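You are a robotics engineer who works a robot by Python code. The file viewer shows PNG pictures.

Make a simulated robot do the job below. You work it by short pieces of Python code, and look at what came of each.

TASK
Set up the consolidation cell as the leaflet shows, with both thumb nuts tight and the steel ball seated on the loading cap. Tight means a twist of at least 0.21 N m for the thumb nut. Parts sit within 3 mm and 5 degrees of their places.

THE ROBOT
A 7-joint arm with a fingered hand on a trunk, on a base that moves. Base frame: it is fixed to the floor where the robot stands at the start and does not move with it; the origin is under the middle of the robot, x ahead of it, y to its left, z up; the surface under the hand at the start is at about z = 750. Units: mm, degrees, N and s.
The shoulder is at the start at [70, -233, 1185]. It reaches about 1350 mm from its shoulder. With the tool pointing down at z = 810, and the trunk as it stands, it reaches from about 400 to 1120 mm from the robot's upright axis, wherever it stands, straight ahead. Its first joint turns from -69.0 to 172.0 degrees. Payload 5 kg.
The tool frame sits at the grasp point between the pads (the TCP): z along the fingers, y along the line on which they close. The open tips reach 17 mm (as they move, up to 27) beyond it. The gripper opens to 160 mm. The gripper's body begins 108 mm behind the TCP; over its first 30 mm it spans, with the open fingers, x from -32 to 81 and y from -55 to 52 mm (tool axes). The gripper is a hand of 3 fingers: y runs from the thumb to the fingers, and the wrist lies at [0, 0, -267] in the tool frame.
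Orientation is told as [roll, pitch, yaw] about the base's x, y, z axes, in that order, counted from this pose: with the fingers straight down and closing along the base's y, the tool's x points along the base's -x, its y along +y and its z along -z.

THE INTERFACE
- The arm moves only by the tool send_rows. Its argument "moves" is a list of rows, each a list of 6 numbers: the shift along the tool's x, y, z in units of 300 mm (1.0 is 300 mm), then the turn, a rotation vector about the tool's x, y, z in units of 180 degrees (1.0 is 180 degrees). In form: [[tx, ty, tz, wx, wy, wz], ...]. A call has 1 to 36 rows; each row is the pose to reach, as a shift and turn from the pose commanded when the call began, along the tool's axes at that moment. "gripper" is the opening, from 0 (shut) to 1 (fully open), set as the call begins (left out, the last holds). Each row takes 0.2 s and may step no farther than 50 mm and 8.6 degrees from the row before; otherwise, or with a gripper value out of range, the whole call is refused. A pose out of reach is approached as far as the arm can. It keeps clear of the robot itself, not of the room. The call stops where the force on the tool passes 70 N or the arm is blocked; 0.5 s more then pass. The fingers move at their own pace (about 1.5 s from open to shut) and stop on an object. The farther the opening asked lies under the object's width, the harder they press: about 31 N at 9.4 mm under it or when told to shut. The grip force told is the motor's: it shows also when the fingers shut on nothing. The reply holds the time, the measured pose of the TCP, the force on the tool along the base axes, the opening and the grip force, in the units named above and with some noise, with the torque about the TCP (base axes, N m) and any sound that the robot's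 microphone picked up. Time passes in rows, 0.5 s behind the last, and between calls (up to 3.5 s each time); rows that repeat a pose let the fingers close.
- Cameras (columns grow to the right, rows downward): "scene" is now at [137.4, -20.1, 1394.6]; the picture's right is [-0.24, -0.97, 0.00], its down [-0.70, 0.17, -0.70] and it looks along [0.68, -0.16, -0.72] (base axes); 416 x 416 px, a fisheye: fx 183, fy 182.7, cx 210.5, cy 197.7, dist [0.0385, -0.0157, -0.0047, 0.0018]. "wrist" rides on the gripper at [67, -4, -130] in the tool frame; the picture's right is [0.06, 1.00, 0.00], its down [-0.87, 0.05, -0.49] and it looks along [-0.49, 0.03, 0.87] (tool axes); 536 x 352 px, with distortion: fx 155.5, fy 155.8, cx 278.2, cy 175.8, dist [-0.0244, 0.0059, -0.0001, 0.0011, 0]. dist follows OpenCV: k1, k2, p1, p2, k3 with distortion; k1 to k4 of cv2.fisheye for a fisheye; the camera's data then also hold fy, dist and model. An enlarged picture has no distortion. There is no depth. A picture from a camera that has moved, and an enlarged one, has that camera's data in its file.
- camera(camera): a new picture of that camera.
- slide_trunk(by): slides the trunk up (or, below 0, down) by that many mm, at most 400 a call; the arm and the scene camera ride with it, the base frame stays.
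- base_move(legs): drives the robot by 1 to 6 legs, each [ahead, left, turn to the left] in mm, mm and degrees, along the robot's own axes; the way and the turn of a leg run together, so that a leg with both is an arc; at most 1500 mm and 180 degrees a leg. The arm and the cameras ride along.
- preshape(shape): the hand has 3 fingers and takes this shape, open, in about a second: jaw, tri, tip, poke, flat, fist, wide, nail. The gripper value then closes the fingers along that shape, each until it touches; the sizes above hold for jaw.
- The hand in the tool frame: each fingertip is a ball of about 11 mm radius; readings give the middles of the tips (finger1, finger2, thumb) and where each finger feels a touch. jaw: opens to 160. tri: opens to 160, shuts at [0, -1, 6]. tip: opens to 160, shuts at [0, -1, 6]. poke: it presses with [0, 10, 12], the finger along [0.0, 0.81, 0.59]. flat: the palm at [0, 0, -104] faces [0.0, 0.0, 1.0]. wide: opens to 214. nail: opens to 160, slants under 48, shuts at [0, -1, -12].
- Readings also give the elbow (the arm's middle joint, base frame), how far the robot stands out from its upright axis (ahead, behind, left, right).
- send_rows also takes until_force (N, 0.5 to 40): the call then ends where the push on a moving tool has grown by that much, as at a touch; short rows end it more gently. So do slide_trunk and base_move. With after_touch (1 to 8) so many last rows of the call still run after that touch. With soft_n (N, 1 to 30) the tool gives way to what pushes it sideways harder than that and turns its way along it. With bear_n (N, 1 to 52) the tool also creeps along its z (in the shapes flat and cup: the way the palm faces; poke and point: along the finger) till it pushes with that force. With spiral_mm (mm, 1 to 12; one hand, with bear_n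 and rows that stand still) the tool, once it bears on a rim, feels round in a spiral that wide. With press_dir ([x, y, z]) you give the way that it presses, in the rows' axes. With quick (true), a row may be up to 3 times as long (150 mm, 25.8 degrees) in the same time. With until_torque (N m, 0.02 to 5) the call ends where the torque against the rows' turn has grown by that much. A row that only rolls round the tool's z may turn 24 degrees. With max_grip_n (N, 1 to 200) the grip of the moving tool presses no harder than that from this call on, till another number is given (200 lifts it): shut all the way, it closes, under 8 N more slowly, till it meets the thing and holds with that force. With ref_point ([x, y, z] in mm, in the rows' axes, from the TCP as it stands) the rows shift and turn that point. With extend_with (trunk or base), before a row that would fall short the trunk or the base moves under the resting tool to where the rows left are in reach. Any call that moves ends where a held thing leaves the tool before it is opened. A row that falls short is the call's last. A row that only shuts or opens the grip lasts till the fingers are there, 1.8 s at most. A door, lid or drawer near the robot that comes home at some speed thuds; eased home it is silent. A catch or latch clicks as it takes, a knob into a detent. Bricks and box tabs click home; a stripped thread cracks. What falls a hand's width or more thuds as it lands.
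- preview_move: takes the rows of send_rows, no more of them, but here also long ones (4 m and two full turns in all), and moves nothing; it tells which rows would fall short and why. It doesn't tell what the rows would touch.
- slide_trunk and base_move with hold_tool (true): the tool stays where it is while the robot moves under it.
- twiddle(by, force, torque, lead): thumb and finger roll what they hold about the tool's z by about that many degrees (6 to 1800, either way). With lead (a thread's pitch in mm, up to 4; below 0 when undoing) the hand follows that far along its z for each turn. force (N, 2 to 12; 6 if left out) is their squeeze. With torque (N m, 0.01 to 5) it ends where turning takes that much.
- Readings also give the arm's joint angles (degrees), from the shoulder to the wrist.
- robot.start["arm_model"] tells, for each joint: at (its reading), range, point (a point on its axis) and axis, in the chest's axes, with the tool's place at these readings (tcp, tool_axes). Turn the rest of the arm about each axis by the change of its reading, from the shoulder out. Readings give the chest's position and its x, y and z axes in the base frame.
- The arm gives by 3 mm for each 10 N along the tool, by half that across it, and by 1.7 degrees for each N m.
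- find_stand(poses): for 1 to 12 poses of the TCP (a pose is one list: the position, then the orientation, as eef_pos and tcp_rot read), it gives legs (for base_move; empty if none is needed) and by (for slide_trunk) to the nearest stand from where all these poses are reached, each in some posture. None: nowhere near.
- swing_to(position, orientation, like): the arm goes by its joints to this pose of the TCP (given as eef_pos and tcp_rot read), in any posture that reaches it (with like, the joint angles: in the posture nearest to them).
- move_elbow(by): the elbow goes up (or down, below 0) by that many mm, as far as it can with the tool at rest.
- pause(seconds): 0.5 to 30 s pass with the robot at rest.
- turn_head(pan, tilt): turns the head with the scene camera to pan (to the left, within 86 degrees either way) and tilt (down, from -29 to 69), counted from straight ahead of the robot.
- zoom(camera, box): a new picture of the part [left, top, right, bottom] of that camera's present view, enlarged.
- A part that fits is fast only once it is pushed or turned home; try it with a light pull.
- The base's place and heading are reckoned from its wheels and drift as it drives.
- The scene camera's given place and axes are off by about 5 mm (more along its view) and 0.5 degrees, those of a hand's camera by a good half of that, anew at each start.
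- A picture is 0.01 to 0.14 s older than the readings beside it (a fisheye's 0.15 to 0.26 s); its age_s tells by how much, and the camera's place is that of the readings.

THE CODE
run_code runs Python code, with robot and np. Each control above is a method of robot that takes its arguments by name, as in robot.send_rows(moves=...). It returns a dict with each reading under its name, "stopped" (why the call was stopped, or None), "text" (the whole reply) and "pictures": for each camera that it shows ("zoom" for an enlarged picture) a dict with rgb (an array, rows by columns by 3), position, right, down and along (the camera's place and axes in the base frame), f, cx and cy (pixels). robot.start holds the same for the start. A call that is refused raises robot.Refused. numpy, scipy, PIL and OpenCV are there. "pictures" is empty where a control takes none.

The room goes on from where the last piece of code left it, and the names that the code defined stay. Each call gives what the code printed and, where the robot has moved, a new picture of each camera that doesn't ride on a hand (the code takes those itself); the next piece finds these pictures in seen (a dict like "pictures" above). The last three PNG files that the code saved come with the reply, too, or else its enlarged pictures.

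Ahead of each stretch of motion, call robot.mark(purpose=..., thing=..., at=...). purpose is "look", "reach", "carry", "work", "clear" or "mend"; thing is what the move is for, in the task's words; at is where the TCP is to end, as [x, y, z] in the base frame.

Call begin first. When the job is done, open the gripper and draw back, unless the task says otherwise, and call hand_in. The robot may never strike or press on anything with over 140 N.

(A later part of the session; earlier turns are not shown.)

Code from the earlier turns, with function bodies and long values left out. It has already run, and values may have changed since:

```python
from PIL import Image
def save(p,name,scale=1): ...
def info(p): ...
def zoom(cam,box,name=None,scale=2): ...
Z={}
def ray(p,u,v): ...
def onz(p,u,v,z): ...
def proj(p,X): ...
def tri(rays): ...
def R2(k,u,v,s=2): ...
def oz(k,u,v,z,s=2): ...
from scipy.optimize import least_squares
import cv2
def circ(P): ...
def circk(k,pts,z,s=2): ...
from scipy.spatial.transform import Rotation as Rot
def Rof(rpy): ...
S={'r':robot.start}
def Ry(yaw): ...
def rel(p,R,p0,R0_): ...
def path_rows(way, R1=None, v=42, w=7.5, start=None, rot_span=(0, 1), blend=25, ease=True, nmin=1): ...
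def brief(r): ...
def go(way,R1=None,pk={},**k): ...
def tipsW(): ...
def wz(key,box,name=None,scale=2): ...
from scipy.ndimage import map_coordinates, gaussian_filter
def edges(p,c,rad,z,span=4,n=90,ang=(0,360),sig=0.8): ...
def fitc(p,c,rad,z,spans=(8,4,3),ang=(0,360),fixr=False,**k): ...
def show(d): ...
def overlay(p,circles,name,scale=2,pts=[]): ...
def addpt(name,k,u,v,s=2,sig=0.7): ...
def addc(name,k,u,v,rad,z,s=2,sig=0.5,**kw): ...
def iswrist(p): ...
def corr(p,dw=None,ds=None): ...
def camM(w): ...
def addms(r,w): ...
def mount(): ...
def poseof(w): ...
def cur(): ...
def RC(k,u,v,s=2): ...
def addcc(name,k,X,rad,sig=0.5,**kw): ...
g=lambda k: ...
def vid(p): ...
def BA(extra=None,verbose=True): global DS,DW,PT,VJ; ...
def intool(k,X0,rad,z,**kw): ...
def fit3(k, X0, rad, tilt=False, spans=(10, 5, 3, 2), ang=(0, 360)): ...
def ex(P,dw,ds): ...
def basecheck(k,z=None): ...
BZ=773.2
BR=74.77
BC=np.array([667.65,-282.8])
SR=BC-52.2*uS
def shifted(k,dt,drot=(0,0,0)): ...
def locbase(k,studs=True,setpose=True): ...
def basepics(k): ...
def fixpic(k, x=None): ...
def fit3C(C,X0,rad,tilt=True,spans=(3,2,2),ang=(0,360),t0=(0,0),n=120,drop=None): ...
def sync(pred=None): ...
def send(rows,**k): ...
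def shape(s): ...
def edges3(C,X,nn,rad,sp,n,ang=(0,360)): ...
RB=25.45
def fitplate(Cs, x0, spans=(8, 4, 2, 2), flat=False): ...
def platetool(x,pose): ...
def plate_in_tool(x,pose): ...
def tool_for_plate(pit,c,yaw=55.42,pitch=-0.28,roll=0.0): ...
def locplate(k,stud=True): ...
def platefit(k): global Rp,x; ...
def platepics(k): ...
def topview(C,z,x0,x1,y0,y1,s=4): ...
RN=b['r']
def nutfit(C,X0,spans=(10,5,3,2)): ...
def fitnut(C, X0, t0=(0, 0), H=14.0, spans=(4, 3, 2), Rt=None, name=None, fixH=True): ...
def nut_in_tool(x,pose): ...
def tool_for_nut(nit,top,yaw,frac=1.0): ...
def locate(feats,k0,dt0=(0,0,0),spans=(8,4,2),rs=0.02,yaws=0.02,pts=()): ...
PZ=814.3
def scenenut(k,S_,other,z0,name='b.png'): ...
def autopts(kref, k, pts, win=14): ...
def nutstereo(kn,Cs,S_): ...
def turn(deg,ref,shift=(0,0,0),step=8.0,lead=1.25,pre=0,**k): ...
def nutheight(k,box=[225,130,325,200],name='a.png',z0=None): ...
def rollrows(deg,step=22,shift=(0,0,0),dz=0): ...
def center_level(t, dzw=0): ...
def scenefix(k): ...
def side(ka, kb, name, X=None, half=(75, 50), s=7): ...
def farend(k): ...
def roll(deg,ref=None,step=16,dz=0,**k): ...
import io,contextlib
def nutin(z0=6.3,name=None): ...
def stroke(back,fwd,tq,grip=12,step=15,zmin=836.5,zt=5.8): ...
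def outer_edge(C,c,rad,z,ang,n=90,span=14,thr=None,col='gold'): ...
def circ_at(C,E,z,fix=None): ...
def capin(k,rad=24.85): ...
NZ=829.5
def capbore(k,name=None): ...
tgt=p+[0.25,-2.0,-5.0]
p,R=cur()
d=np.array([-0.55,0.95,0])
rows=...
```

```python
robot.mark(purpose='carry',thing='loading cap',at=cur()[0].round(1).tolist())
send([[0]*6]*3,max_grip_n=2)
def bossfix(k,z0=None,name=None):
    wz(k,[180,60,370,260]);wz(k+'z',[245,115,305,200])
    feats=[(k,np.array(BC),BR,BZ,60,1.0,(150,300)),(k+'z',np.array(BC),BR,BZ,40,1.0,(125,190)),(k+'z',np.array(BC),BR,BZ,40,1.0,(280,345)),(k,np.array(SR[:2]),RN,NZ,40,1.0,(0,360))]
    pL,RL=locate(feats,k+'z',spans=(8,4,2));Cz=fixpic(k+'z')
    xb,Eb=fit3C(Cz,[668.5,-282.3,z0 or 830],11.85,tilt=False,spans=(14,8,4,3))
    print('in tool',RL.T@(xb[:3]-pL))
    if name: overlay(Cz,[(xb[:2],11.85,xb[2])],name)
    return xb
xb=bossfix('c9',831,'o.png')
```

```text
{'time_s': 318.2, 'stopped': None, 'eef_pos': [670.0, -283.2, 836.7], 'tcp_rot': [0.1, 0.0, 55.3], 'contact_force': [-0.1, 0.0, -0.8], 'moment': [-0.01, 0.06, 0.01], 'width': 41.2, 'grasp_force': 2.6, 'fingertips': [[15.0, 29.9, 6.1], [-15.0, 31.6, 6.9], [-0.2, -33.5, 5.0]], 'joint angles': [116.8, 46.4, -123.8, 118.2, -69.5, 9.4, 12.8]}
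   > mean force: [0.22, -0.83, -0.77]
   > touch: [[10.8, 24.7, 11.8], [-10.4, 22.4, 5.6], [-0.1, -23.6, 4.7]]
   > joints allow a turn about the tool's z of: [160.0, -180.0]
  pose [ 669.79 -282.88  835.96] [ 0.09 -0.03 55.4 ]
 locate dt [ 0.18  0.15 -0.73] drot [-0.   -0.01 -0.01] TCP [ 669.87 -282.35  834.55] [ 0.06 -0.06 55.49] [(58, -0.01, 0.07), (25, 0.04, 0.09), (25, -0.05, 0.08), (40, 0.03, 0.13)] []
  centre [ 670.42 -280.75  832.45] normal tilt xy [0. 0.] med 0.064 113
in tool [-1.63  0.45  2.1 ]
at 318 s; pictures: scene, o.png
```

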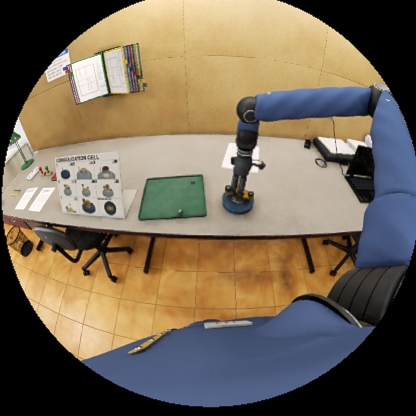

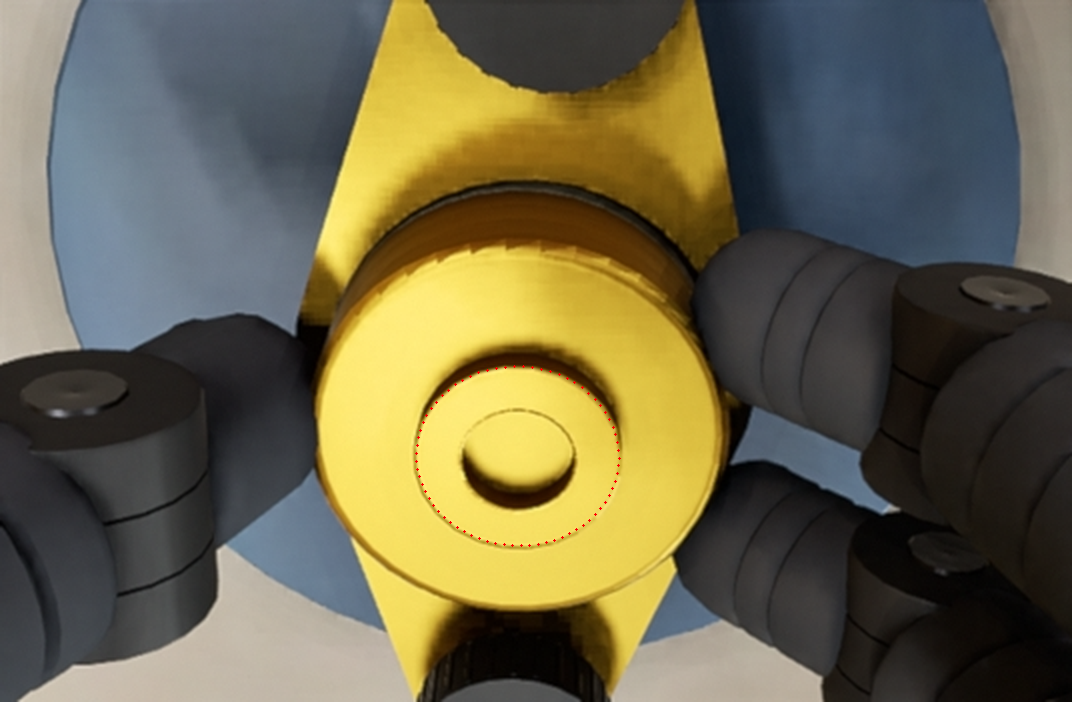

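```python
wz('c9x',[252,140,296,190],'c9x.png')
Cz=fixpic('c9x')
x1,_=fit3C(Cz,xb[:3],11.85,tilt=True,spans=(8,4,3))
x2,_=fit3C(Cz,xb[:3],6.65,tilt=True,spans=(8,4,3))
zz=zoom('scene',[224,182,250,208],'sc.png')
```

```text
centre [ 669.91 -281.28  834.11] normal tilt xy [-0.07  1.48] med 0.044 113
  centre [ 670.01 -281.42  834.42] normal tilt xy [ 4.23 -0.98] med 0.069 119
at 318 s; pictures: c9x.png, sc.png
```

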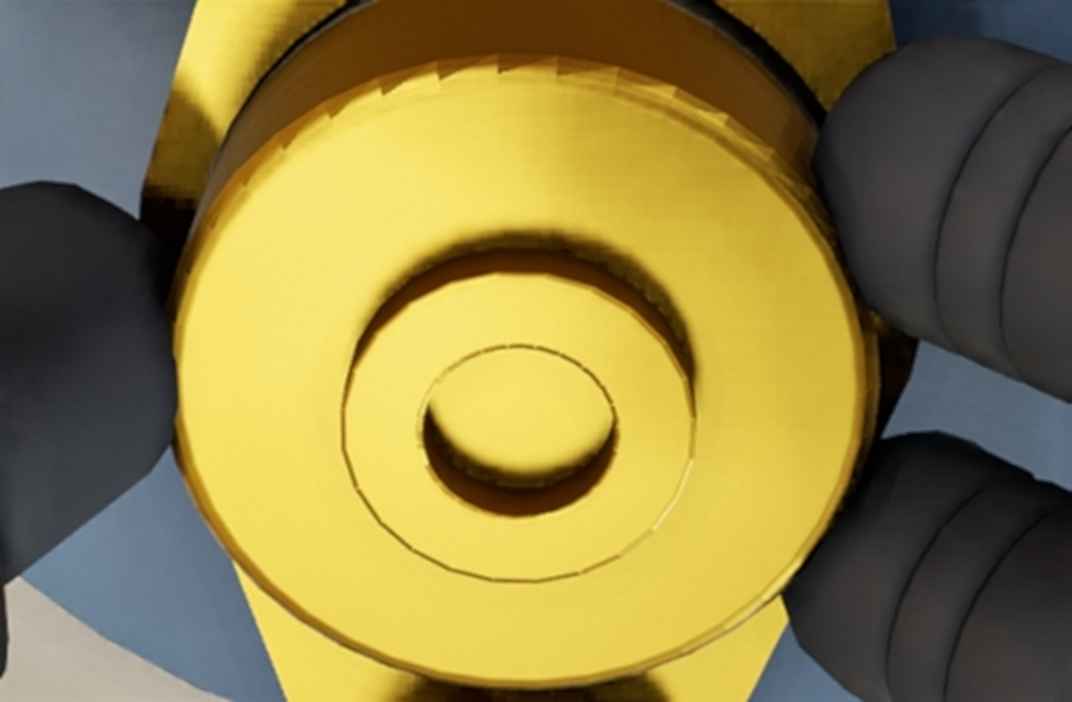

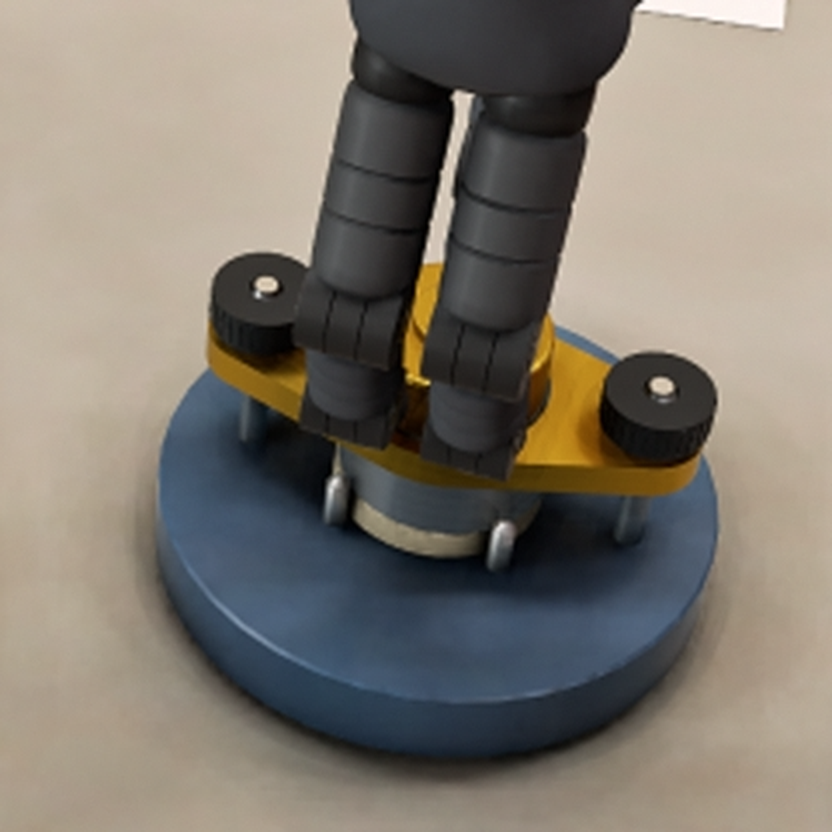

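```python
robot.mark(purpose='clear',thing='loading cap',at=cur()[0].round(1).tolist())
send([[0]*6],gripper=0.37,max_grip_n=22)
xb=bossfix('c10',830,'o.png')
wz('c10x',[252,135,296,187],'c10x.png')
Cz=fixpic('c10x')
x1,_=fit3C(Cz,xb[:3],11.85,tilt=True,spans=(8,4,3))
zz=zoom('scene',[224,182,250,208],'sc.png')
```

```text
{'time_s': 319.3, 'stopped': None, 'eef_pos': [670.0, -283.8, 836.6], 'tcp_rot': [0.0, -0.1, 55.4], 'contact_force': [0.1, -0.1, 0.5], 'moment': [0.0, -0.01, 0.0], 'width': 58.3, 'grasp_force': 0.1, 'fingertips': [[15.2, 39.4, 5.6], [-15.5, 40.3, 6.9], [-0.8, -42.7, 5.8]], 'joint angles': [116.8, 46.5, -123.8, 118.3, -69.5, 9.2, 12.8]}
   > mean force: [-0.27, -0.4, -0.06]
   > joints allow a turn about the tool's z of: [160.0, -180.0]
  pose [ 670.15 -283.37  835.63] [ 0.   -0.09 55.38]
 locate dt [-0.8   0.31  0.1 ] drot [ 0.01 -0.01 -0.  ] TCP [ 669.87 -283.09  834.44] [ 0.   -0.1  55.36] [(56, 0.01, 0.09), (27, 0.01, 0.06), (25, -0.06, 0.08), (40, 0.04, 0.13)] []
  centre [ 669.62 -281.97  830.24] normal tilt xy [0. 0.] med 0.063 117
in tool [-0.76  0.84  4.2 ]
  centre [ 669.58 -282.01  830.62] normal tilt xy [-0.57  0.2 ] med 0.043 118
at 319 s; pictures: scene, o.png, c10x.png, sc.png
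```

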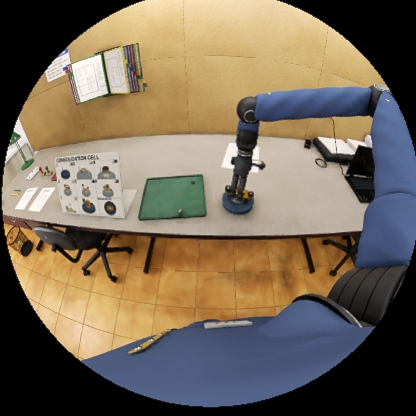

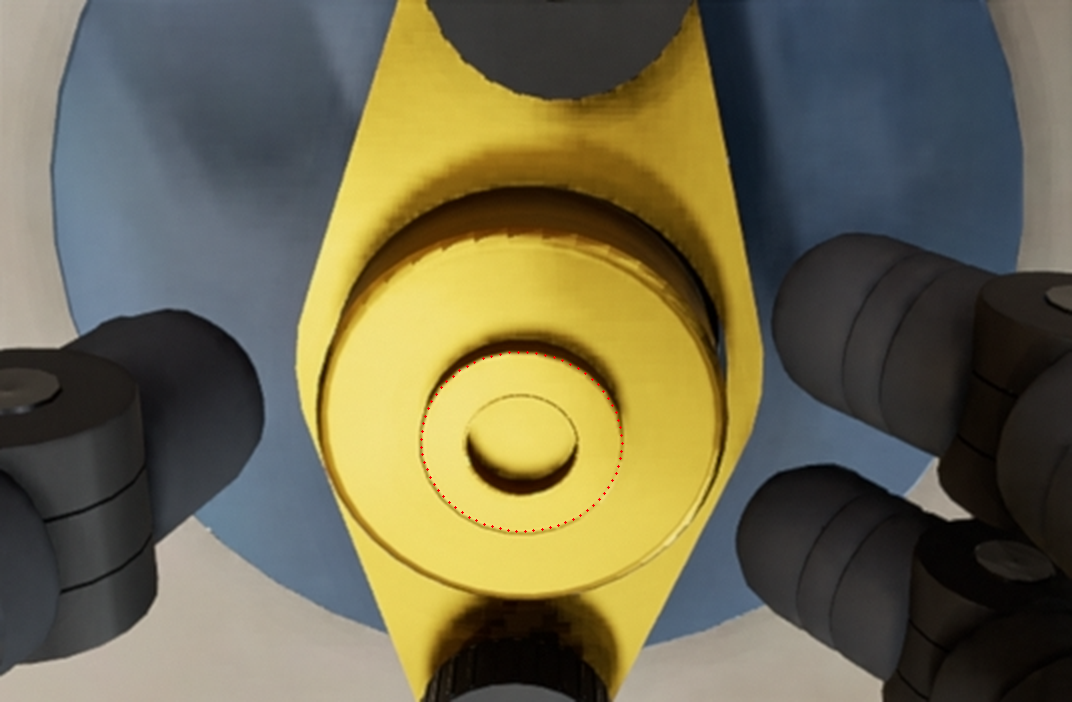

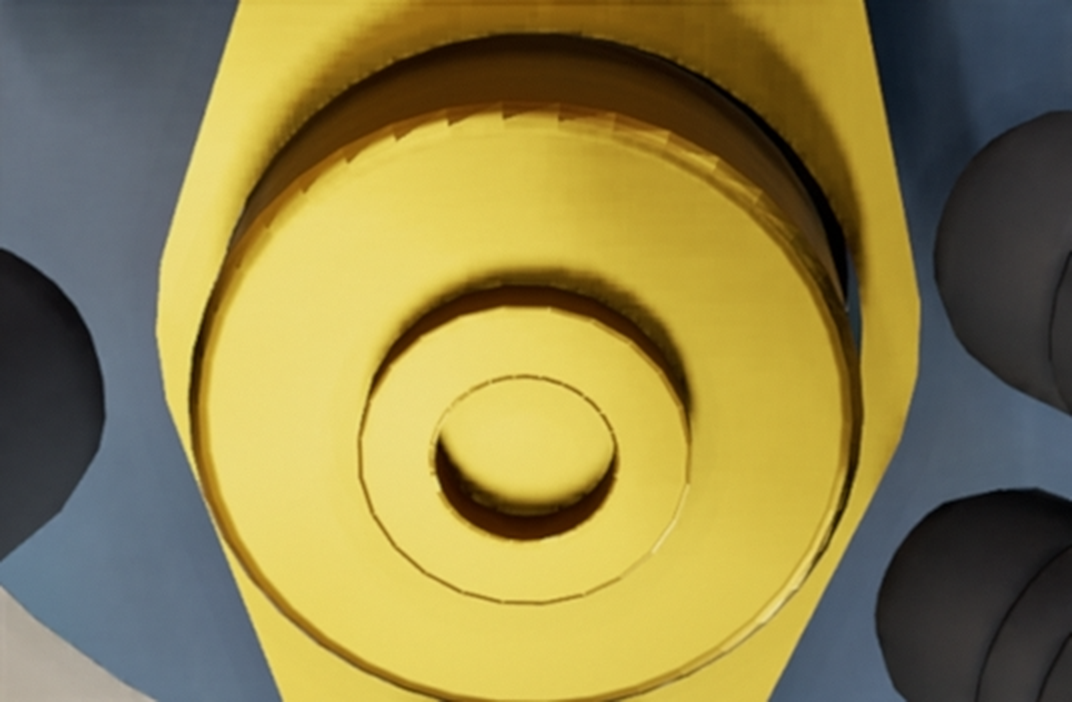

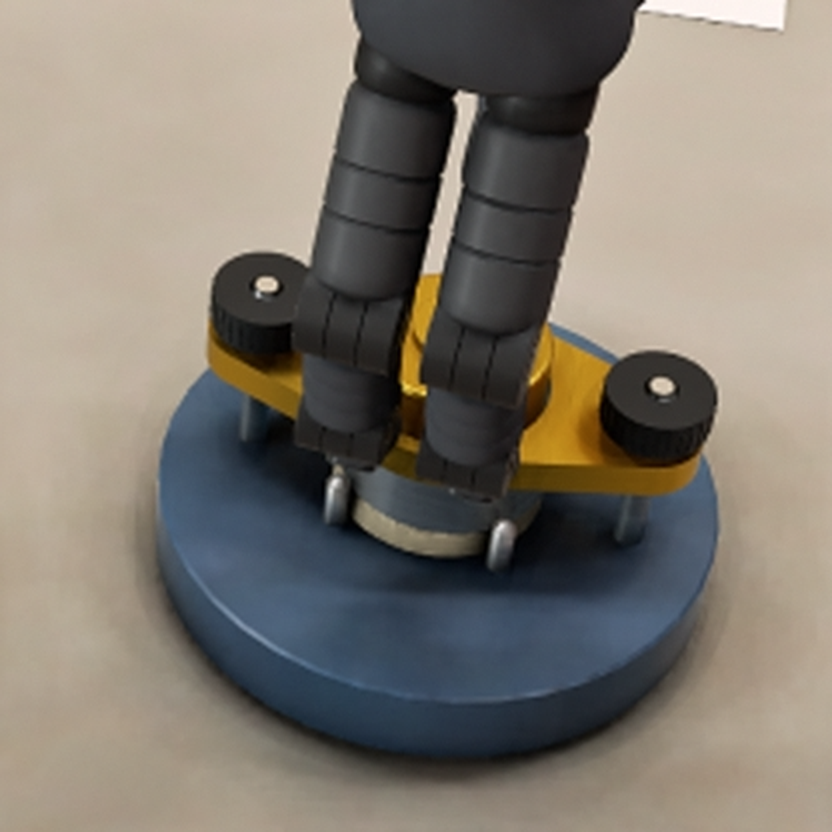

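```python
CAPB=np.array([669.4,-282.2,830.4])
p,R=cur()
robot.mark(purpose='reach',thing='steel ball',at=[666.5,-12.0,806])
go([[p[0],p[1],882],[667,-50,862],[666.5,-12,806]],Ry(-13),pk=dict(v=38,rot_span=(0.18,0.92),blend=36))
wz('g1',[205,90,345,205],'g1.png')
zz=zoom('scene',[224,182,250,208],'sc.png');Z['h40']=zoom('scene',[216,178,258,222])
```

```text
{'time_s': 322.9, 'stopped': None, 'eef_pos': [666.1, -10.8, 805.4], 'tcp_rot': [0.0, 0.1, -13.2], 'contact_force': [0.1, 0.3, -0.1], 'moment': [0.02, -0.02, 0.03], 'width': 59.0, 'grasp_force': 0.2, 'fingertips': [[15.2, 39.4, 5.6], [-15.5, 40.3, 6.9], [-0.8, -42.7, 5.8]], 'joint angles': [105.9, 21.4, -111.7, 112.6, -70.1, 7.5, 102.9]}
   > joints allow a turn about the tool's z of: [70.0, -280.0]
  pose [666.01 -10.92 805.07] [ -0.02   0.06 -13.15]
at 323 s; pictures: scene, g1.png, sc.png
```

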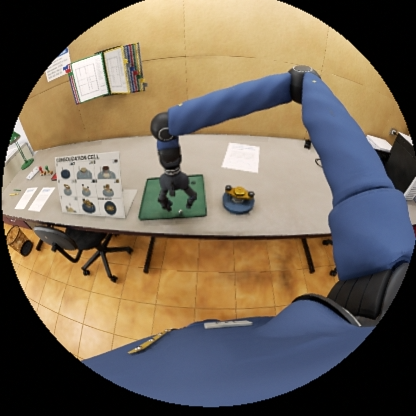

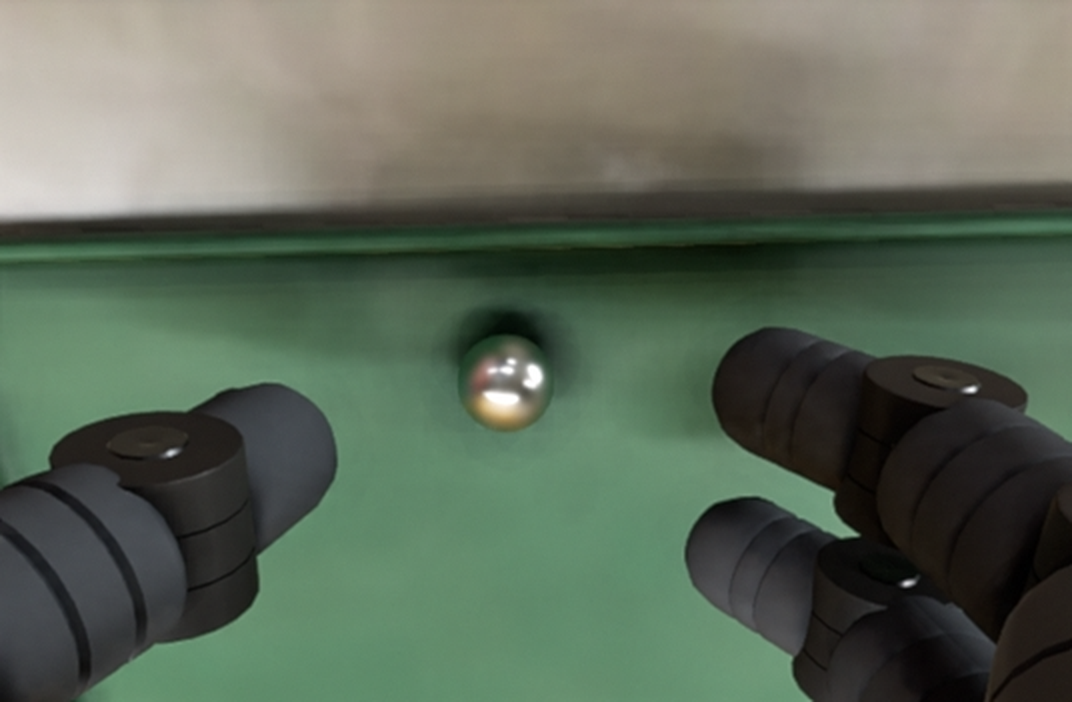

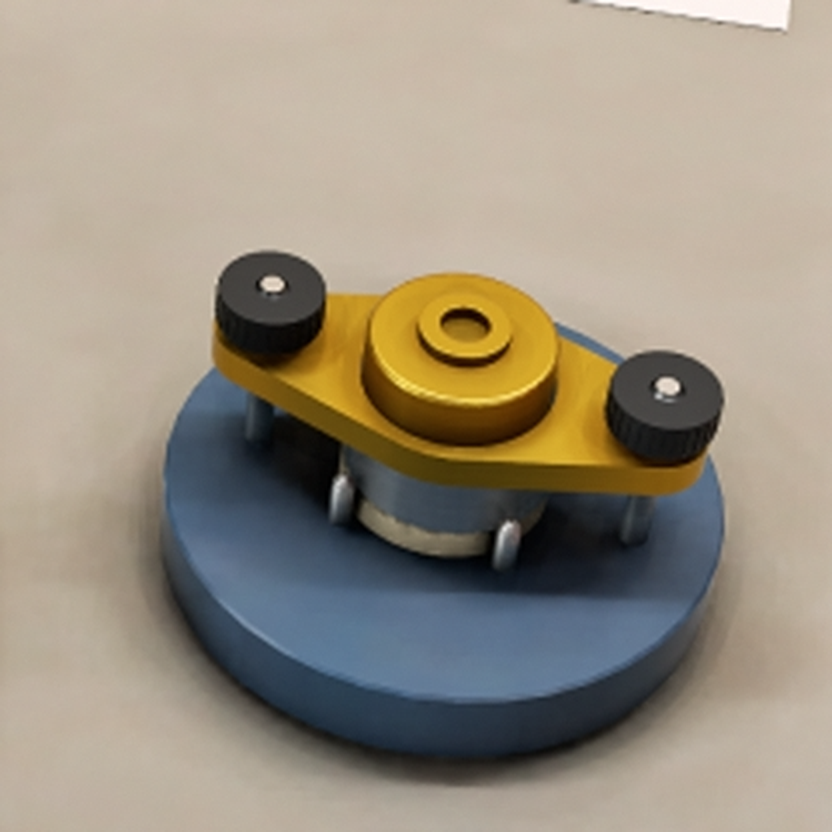

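```python
def sphere(C,X0,rad,spans=(14,8,4,3),ang=(0,360),n=90):
    O=np.array(C['position'],float);im=gaussian_filter(np.asarray(C['rgb']).astype(float),(1,1,0))
    d=(X0-O);D=np.linalg.norm(d);d=d/D;al=np.arcsin(rad/D)
    for sp in spans:
        e1=np.cross(C['down'],d);e1/=np.linalg.norm(e1);e2=np.cross(d,e1);E=[]
        qc=proj(C,O+d*100)
        for a in np.radians(np.linspace(*ang,n,endpoint=False)):
            q=proj(C,O+100*(d*np.cos(al)+np.sin(al)*(e1*np.cos(a)+e2*np.sin(a))));m=(q-qc)/np.linalg.norm(q-qc)
            t=np.arange(-sp,sp+.01,.25);P=q+t[:,None]*m
            v=np.stack([map_coordinates(im[...,k],[P[:,1],P[:,0]],order=1) for k in range(3)],1);g=np.linalg.norm(v[4:]-v[:-4],axis=1);i=g.argmax()
            if 0<i<len(g)-1: E.append(q+t[2:-2][i]*m)
        E=np.array(E);Dd=np.array([ray(C,u,v)[1] for u,v in E]);Dd/=np.linalg.norm(Dd,axis=1)[:,None]
        def f(x):
            dd=d+x[0]*e1+x[1]*e2;dd/=np.linalg.norm(dd);return (np.arccos(Dd@dd)-x[2])*D
        s=least_squares(f,[0,0,al],loss='cauchy',f_scale=0.08,x_scale=0.001);d=d+s.x[0]*e1+s.x[1]*e2;d/=np.linalg.norm(d);al=s.x[2]
    return O,d,al,np.median(np.abs(s.fun)),E
wz('g1z',[256,136,286,166],'g1z.png')
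C=corr(Z['g1z']);pg,Rg_=poseof(Z['g1z']);print(pg,cur()[0])
Cw=corr(Z['g1']);X0=onz(Cw,505/2,383/2,762.8);print(X0)
O,d,al,m,E=sphere(C,X0,9.5);print(m)
for zc in (761,762.8,764.5):
    t=(zc-O[2])/d[2];X=O+d*t;print(X,t*np.sin(al),Rg_.T@(X-pg))
im=np.array(Image.open('g1z.png').convert('RGB'))
for u,v in E: cv2.circle(im,(int((u+.5)*2),int((v+.5)*2)),1,(255,0,0),-1)
Image.fromarray(im).save('g1z.png')
for (u,v) in [(100,258),(500,250),(1000,237)]:
    print('rim top inner',onz(Cw,u/2,v/2,762.5))
for (u,v) in [(100,292),(500,284),(1000,270)]:
    print('rim foot',onz(Cw,u/2,v/2,753.3))
```

```text
[665.44  -9.96 803.81] [666.01 -10.92 805.07]
[662.78 -13.68 762.8 ]
0.026705239322745815
[663.56 -13.8  761.  ] 9.465914162289682 [ 0.94 -4.13 42.81]
[662.9  -13.59 762.8 ] 9.36790513746374 [ 1.63 -4.08 41.01]
[662.27 -13.39 764.5 ] 9.275341058461455 [ 2.29 -4.03 39.31]
rim top inner [627.12 -81.44 762.5 ]
rim top inner [637.75  -9.72 762.5 ]
rim top inner [650.42  79.41 762.5 ]
rim foot [634.79 -88.75 753.3 ]
rim foot [646.17 -11.84 753.3 ]
rim foot [659.53  83.71 753.3 ]
at 323 s; pictures: g1z.png
```

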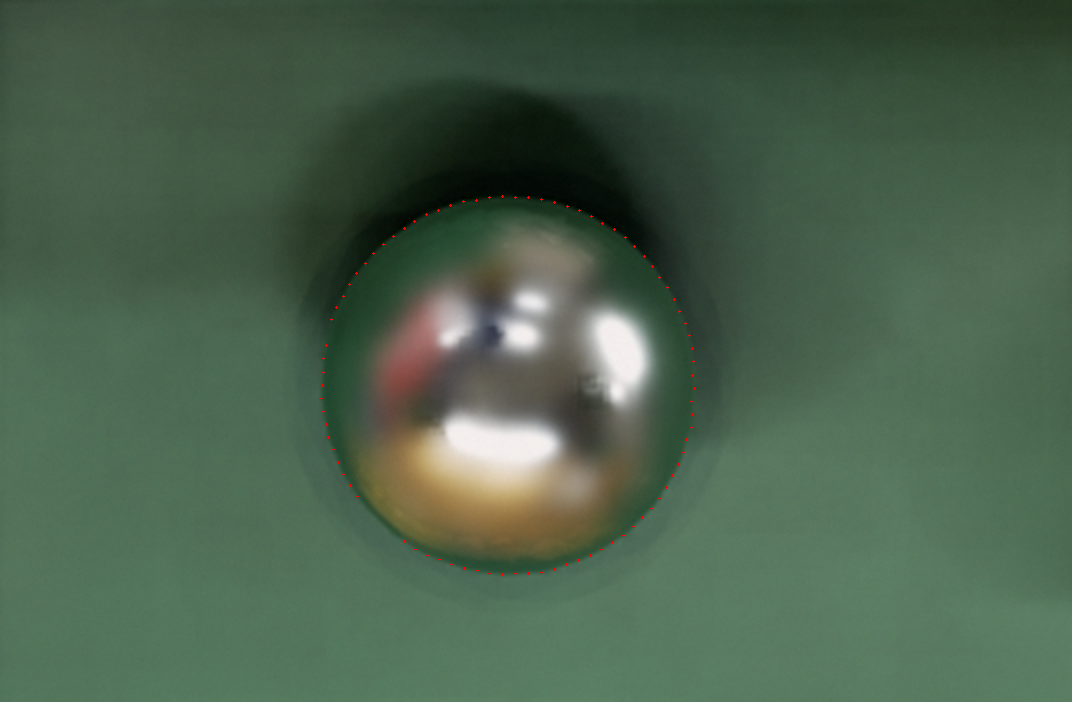

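```python
p,R=cur()
ballw=p+R@np.array([1.0,-4.1,42.6]);print(ballw)
Rb=Ry(-18)
tgt=ballw-Rb@np.array([0.4,2.3,0]);tgt[2]=767
robot.mark(purpose='reach',thing='steel ball',at=[round(tgt[0],1),round(tgt[1],1),754])
shape('nail')
go([tgt],Rb,pk=dict(v=6.5),gripper=0.185)
wz('g2',[215,115,335,205],'g2.png')
def ballin(k,X0t,box=[256,140,296,185],name=None):
    wz(k,box,name);C=corr(Z[k]);p,R=poseof(Z[k])
    O,d,al,m,E=sphere(C,p+R@np.array(X0t),9.5,spans=(25,14,8,4,3));X=O+d*9.47/np.sin(al)
    print(' ball in tool',R.T@(X-p),'world',X,'med',round(m,3),len(E))
    if name:
        im=np.array(Image.open(name).convert('RGB'))
        for u,v in E: cv2.circle(im,(int((u+.5)*2),int((v+.5)*2)),1,(255,0,0),-1)
        Image.fromarray(im).save(name)
    return R.T@(X-p)
bt=ballin('g2z',[0.4,2.3,5],name='g2z.png')
```

```text
[664.06 -14.69 762.47]
{'time_s': 323.8, 'stopped': None, 'eef_pos': [666.0, -10.9, 805.8], 'tcp_rot': [0.1, 0.0, -13.1], 'contact_force': [-0.2, 0.1, -0.6], 'moment': [-0.02, 0.01, -0.03], 'width': 158.2, 'grasp_force': 0.1, 'fingertips': [[14.9, 89.5, 7.1], [-15.6, 88.9, 6.8], [-0.2, -88.4, 6.4]], 'joint angles': [105.9, 21.5, -111.7, 112.7, -70.0, 7.4, 102.8]}
  pose [665.81 -10.32 804.76] [  0.07  -0.02 -13.11]
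{'time_s': 325.9, 'stopped': None, 'eef_pos': [665.3, -17.9, 766.6], 'tcp_rot': [-0.4, 0.1, -17.8], 'contact_force': [0.6, -0.2, -1.0], 'moment': [0.01, -0.02, 0.02], 'width': 43.7, 'grasp_force': 0.1, 'fingertips': [[15.3, 25.7, -11.8], [-15.3, 25.5, -11.5], [-0.5, -36.1, -8.7]], 'joint angles': [103.1, 21.6, -113.1, 112.0, -69.2, 4.6, 106.6]}
   > joints allow a turn about the tool's z of: [60.0, -290.0]
  pose [664.2  -17.71 766.73] [ -0.33   0.11 -17.78]
 ball in tool [0.49 4.   8.24] world [664.32 -14.15 758.46] med 0.069 77
at 326 s; pictures: scene, g2.png, g2z.png
```

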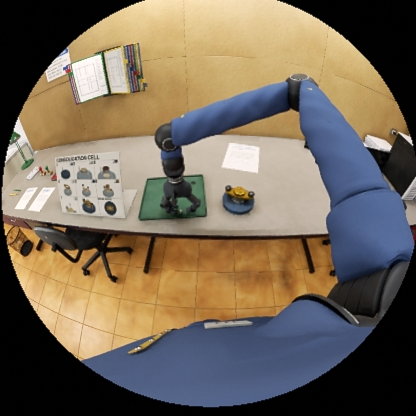

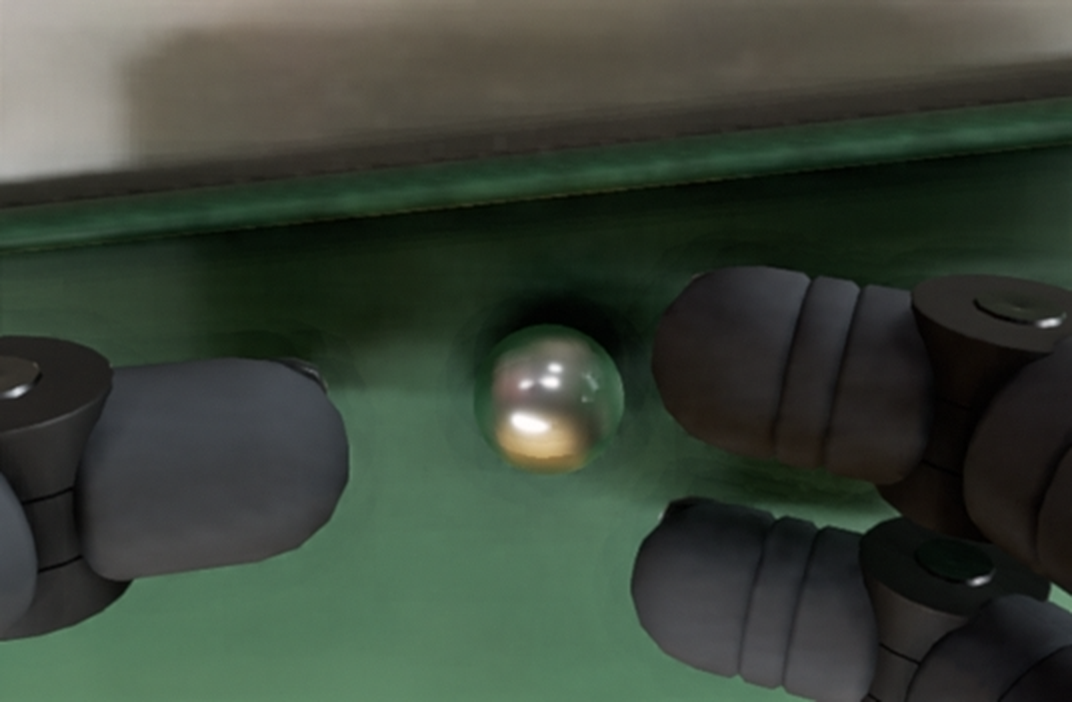

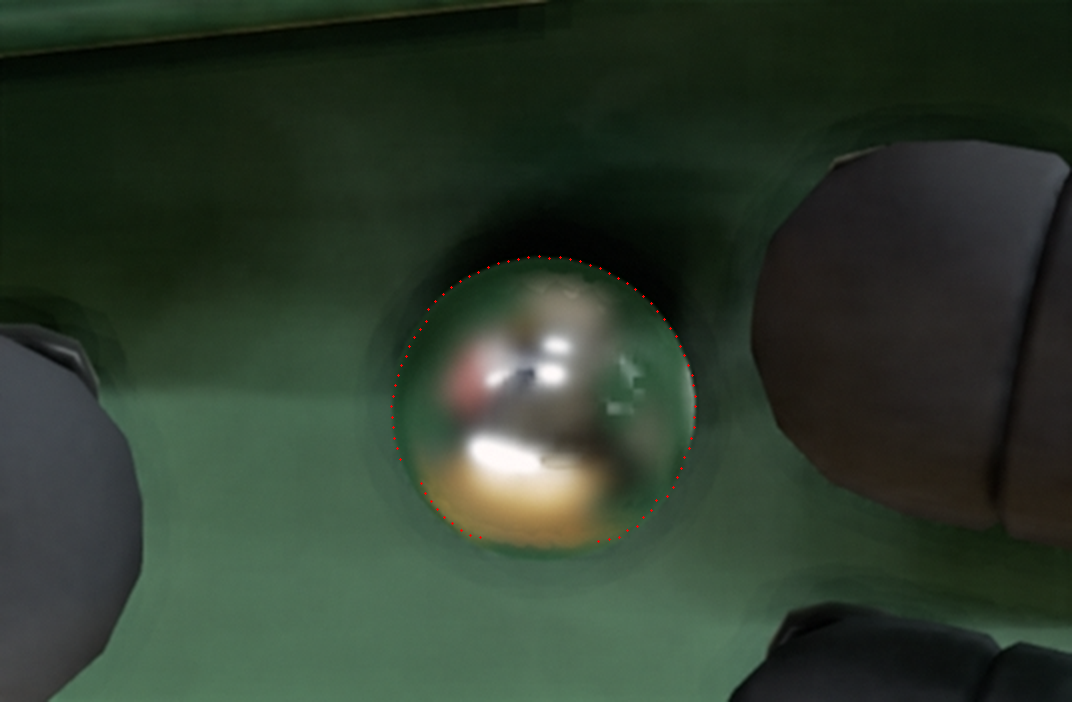

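```python
wz('g3',[215,115,335,205],'g3.png')
p,R=poseof(Z['g3']);Cw=corr(Z['g3']);print(p,cur()[0])
for (u,v) in [(20,251),(270,228),(500,206),(750,180),(1000,152)]:
    X=onz(Cw,u/2,v/2,p[2]-4.3);print('rim top inner in tool',R.T@(X-p))
bt=ballin('g3z',[0.4,3.8,5])
C=corr(Z['g3z']);p,R=poseof(Z['g3z']);O=np.array(C['position']);X=p+R@bt;d=X-O
for zt in (3,4.5,6):
    print(zt,R.T@(O+d*((p[2]-zt-O[2])/d[2])-p))
```

```text
[663.59 -18.08 766.71] [664.2  -17.71 766.73]
rim top inner in tool [ 17.57 -58.67   4.58]
rim top inner in tool [ 22.17 -29.42   4.47]
rim top inner in tool [26.43 -3.    4.37]
rim top inner in tool [31.21 25.16  4.26]
rim top inner in tool [36.11 52.68  4.15]
 ball in tool [1.21 3.93 6.45] world [663.61 -14.   760.25] med 0.044 79
3 [2.9  3.85 2.99]
4.5 [2.17 3.88 4.49]
6 [1.44 3.92 5.99]
at 326 s; pictures: g3.png
```

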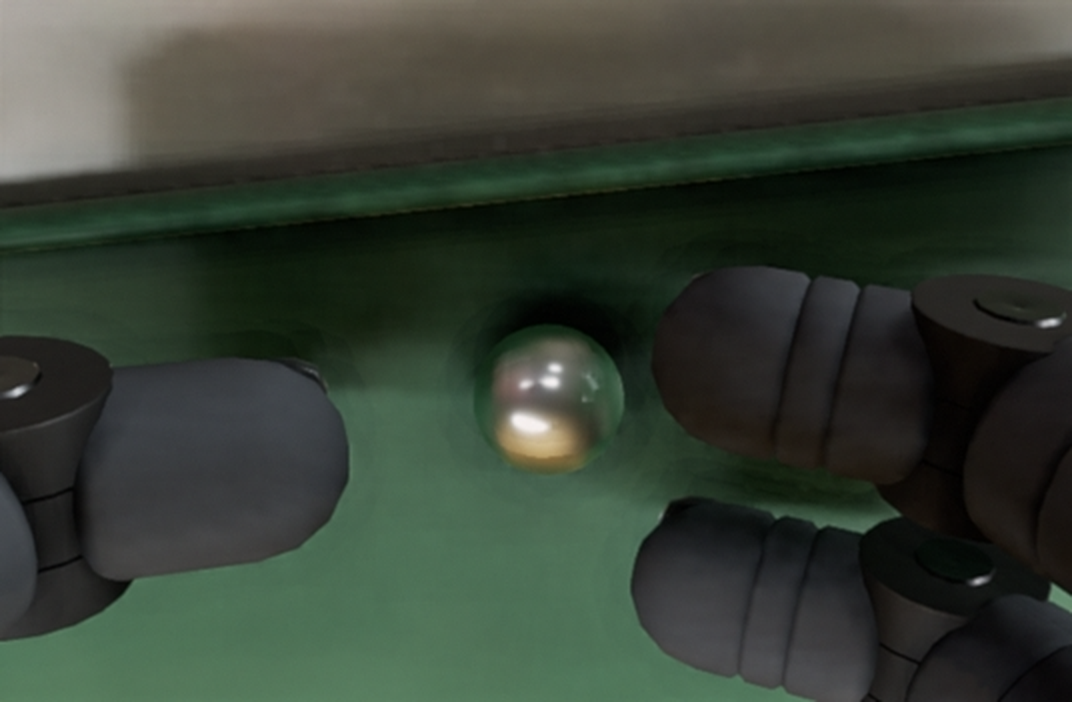

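```python
p,R=cur()
R1=Ry(-16.3);rv=Rot.from_matrix(R.T@R1).as_rotvec()/np.pi
d=R@np.array([1.2,1.3,0]);d[2]=0
rows=[list(R.T@(d*f+[0,0,-z])/300)+list(rv*f) for f,z in [(0.5,2),(1,5),(1,8),(1,10),(1,11.3),(1,12.4),(1,13.4),(1,14.4),(1,15.4),(1,16.4),(1,17.4),(1,18.4)]]
send(rows,until_force=2)
wz('g4',[215,115,335,205],'g4.png')
bt=ballin('g4z',[0.6,2.5,-8],box=[256,150,296,195])
```

```text
{'time_s': 328.9, 'stopped': "stopped in row 11: the force on the tool changed by as much as was asked; the commanded pose now lies on the row's line, as far along as the tool got", 'eef_pos': [662.7, -16.2, 752.6], 'tcp_rot': [-0.1, -0.3, -16.4], 'contact_force': [1.1, 0.3, 1.3], 'moment': [-0.01, 0.01, 0.0], 'width': 29.9, 'grasp_force': 0.1, 'fingertips': [[15.1, 24.7, -11.7], [-14.6, 25.9, -12.2], [0.2, -27.3, -12.9]], 'joint angles': [102.1, 21.3, -113.5, 112.0, -68.6, 3.0, 105.3]}
   > touch: [[19.9, 18.8, -1.2], -, -]
   > joints allow a turn about the tool's z of: [70.0, -280.0]
   > stopped in row 11: the force on the tool changed by as much as was asked; the commanded pose now lies on the row's line, as far along as the tool got
  pose [662.61 -16.06 752.72] [ -0.18  -0.24 -16.37]
 ball in tool [-0.68  2.37 -7.35] world [663.82 -13.8  760.19] med 0.027 74
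at 329 s; pictures: scene, g4.png
```

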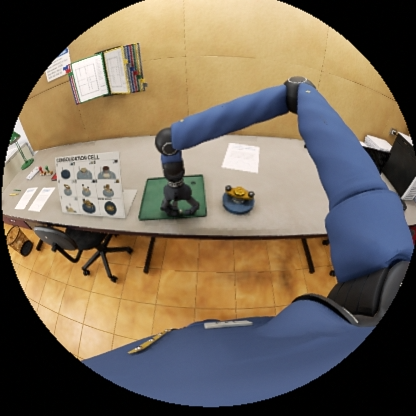

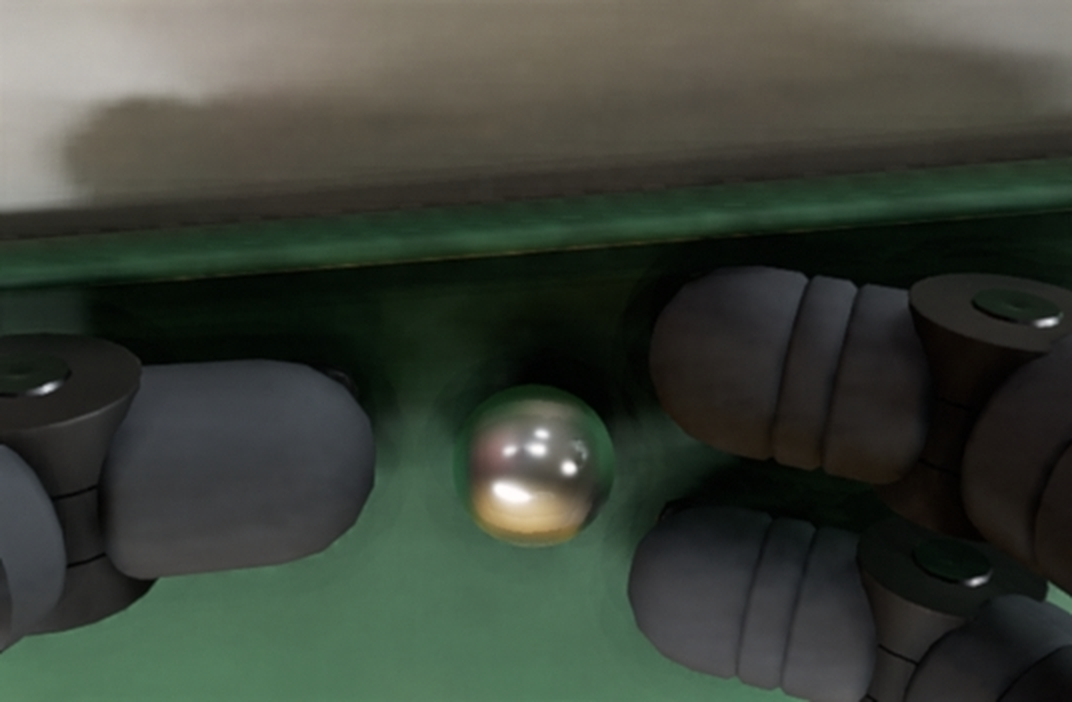

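```python
robot.mark(purpose='reach',thing='steel ball',at=cur()[0].round(1).tolist())
send([[0]*6],gripper=0.0,max_grip_n=7)
wz('g5',[215,115,335,205],'g5.png')
```

```text
{'time_s': 329.6, 'stopped': None, 'eef_pos': [662.6, -16.2, 752.6], 'tcp_rot': [-0.2, -0.3, -16.5], 'contact_force': [0.1, 0.1, -0.1], 'moment': [0.01, -0.02, -0.02], 'width': 18.0, 'grasp_force': 0.1, 'fingertips': [[15.2, 18.0, -11.3], [-14.9, 18.0, -12.6], [0.1, -20.4, -13.3]], 'joint angles': [102.1, 21.3, -113.5, 112.0, -68.6, 3.0, 105.3]}
   > mean force: [0.19, -0.4, 0.52]
   > touch: [-, -, [-0.4, -21.6, -1.2]]
   > joints allow a turn about the tool's z of: [70.0, -280.0]
  pose [662.55 -16.05 752.69] [ -0.24  -0.24 -16.42]
at 330 s; pictures: scene, g5.png
```

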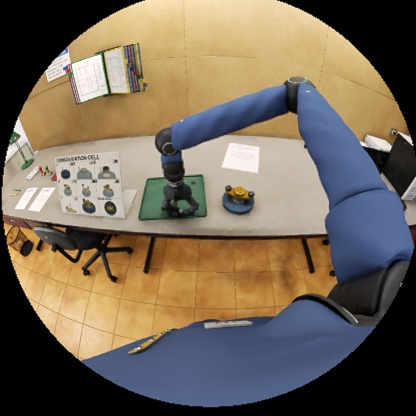

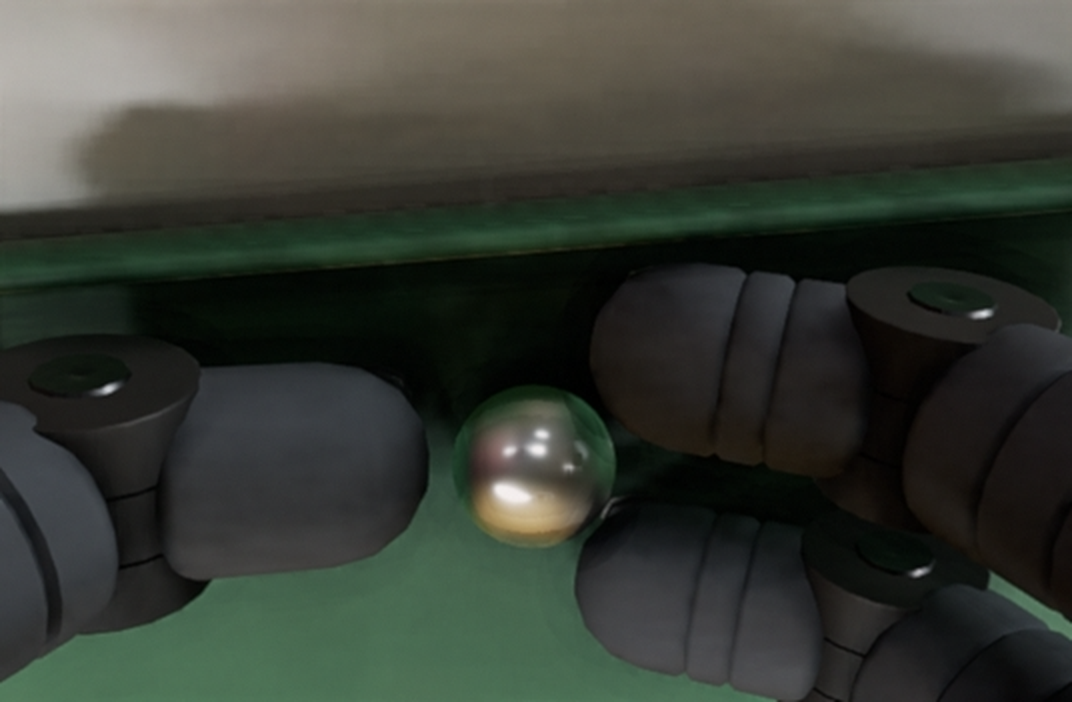

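```python
send([[0]*6]*2)
wz('g6',[215,115,335,205],'g6.png')
```

```text
{'time_s': 330.5, 'stopped': None, 'eef_pos': [662.8, -15.8, 752.4], 'tcp_rot': [-0.2, -0.3, -16.4], 'contact_force': [0.3, -0.7, -0.2], 'moment': [0.01, -0.01, -0.01], 'width': 8.3, 'grasp_force': 7.5, 'fingertips': [[14.9, 13.0, -11.7], [-15.4, 13.3, -11.8], [-0.1, -17.3, -13.7]], 'joint angles': [102.1, 21.3, -113.5, 111.9, -68.6, 3.0, 105.3]}
   > mean force: [-0.15, -0.01, 0.94]
   > touch: [[8.3, 7.4, -11.7], [-8.2, 8.2, -12.3], [-0.1, -6.5, -13.7]]
   > joints allow a turn about the tool's z of: [70.0, -280.0]
  pose [662.66 -15.78 752.58] [ -0.24  -0.24 -16.37]
at 330 s; pictures: scene, g6.png
```

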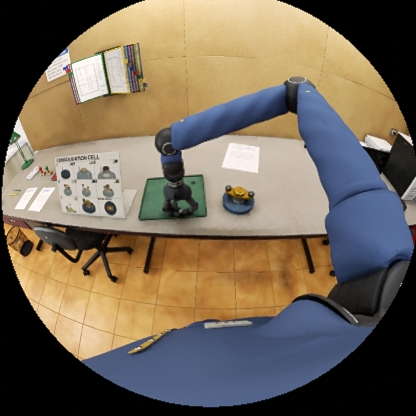

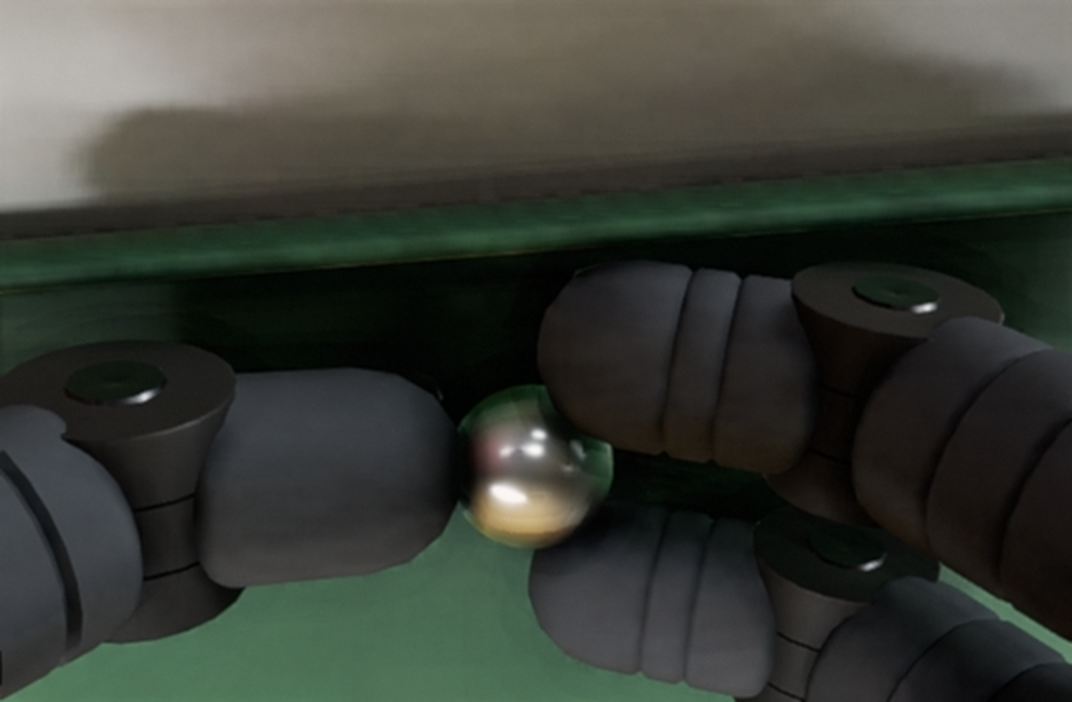

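```python
p,R=cur()
hov=CAPB-Ry(55.4)@np.array([0.3,2.3,0]);hov[2]=838.5
robot.mark(purpose='carry',thing='steel ball',at=[round(hov[0],1),round(hov[1],1),828])
go([p+[0,0,20]],pk=dict(v=7))
wz('g7',[215,115,335,205],'g7.png')
r=S['r']
if r['width']>6.5 and r['grasp_force']>4:
    p,R=cur()
    go([[p[0]+1,p[1]-25,862],[hov[0],hov[1]+8,868],hov],Ry(55.4),pk=dict(v=30,blend=45,rot_span=(0.1,0.85)))
    wz('g8',[180,60,370,260],'g8.png');wz('g8z',[245,115,305,200],'g8z.png')
```

```text
{'time_s': 331.6, 'stopped': None, 'eef_pos': [661.1, -16.9, 772.1], 'tcp_rot': [-0.1, -0.3, -16.4], 'contact_force': [0.3, -0.4, -0.6], 'moment': [0.01, -0.01, 0.0], 'width': 7.6, 'grasp_force': 7.4, 'fingertips': [[14.8, 12.5, -11.2], [-15.4, 13.3, -11.8], [-0.1, -17.3, -13.7]], 'joint angles': [103.3, 21.7, -112.4, 112.8, -69.6, 4.2, 105.9]}
   > touch: [[7.2, 8.3, -12.5], [-8.4, 7.6, -12.2], [0.3, -6.2, -12.7]]
   > joints allow a turn about the tool's z of: [70.0, -280.0]
  pose [660.92 -15.96 772.48] [ -0.14  -0.29 -16.35]
{'time_s': 335.5, 'stopped': None, 'eef_pos': [672.3, -285.1, 838.1], 'tcp_rot': [-0.1, -0.1, 55.2], 'contact_force': [0.8, -0.3, 0.3], 'moment': [-0.01, 0.0, -0.01], 'width': 7.5, 'grasp_force': 7.5, 'fingertips': [[15.5, 12.3, -13.4], [-15.4, 13.3, -11.8], [-0.1, -17.3, -13.7]], 'joint angles': [117.8, 46.0, -125.2, 118.1, -68.6, 9.6, 12.9]}
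   > touch: [[7.8, 7.8, -12.7], [-7.7, 7.6, -12.0], [0.5, -6.9, -12.0]]
   > joints allow a turn about the tool's z of: [160.0, -180.0]
  pose [ 672.01 -284.17  838.32] [-0.1  -0.1  55.17]
at 335 s; pictures: scene, g7.png, g8.png, g8z.png
```

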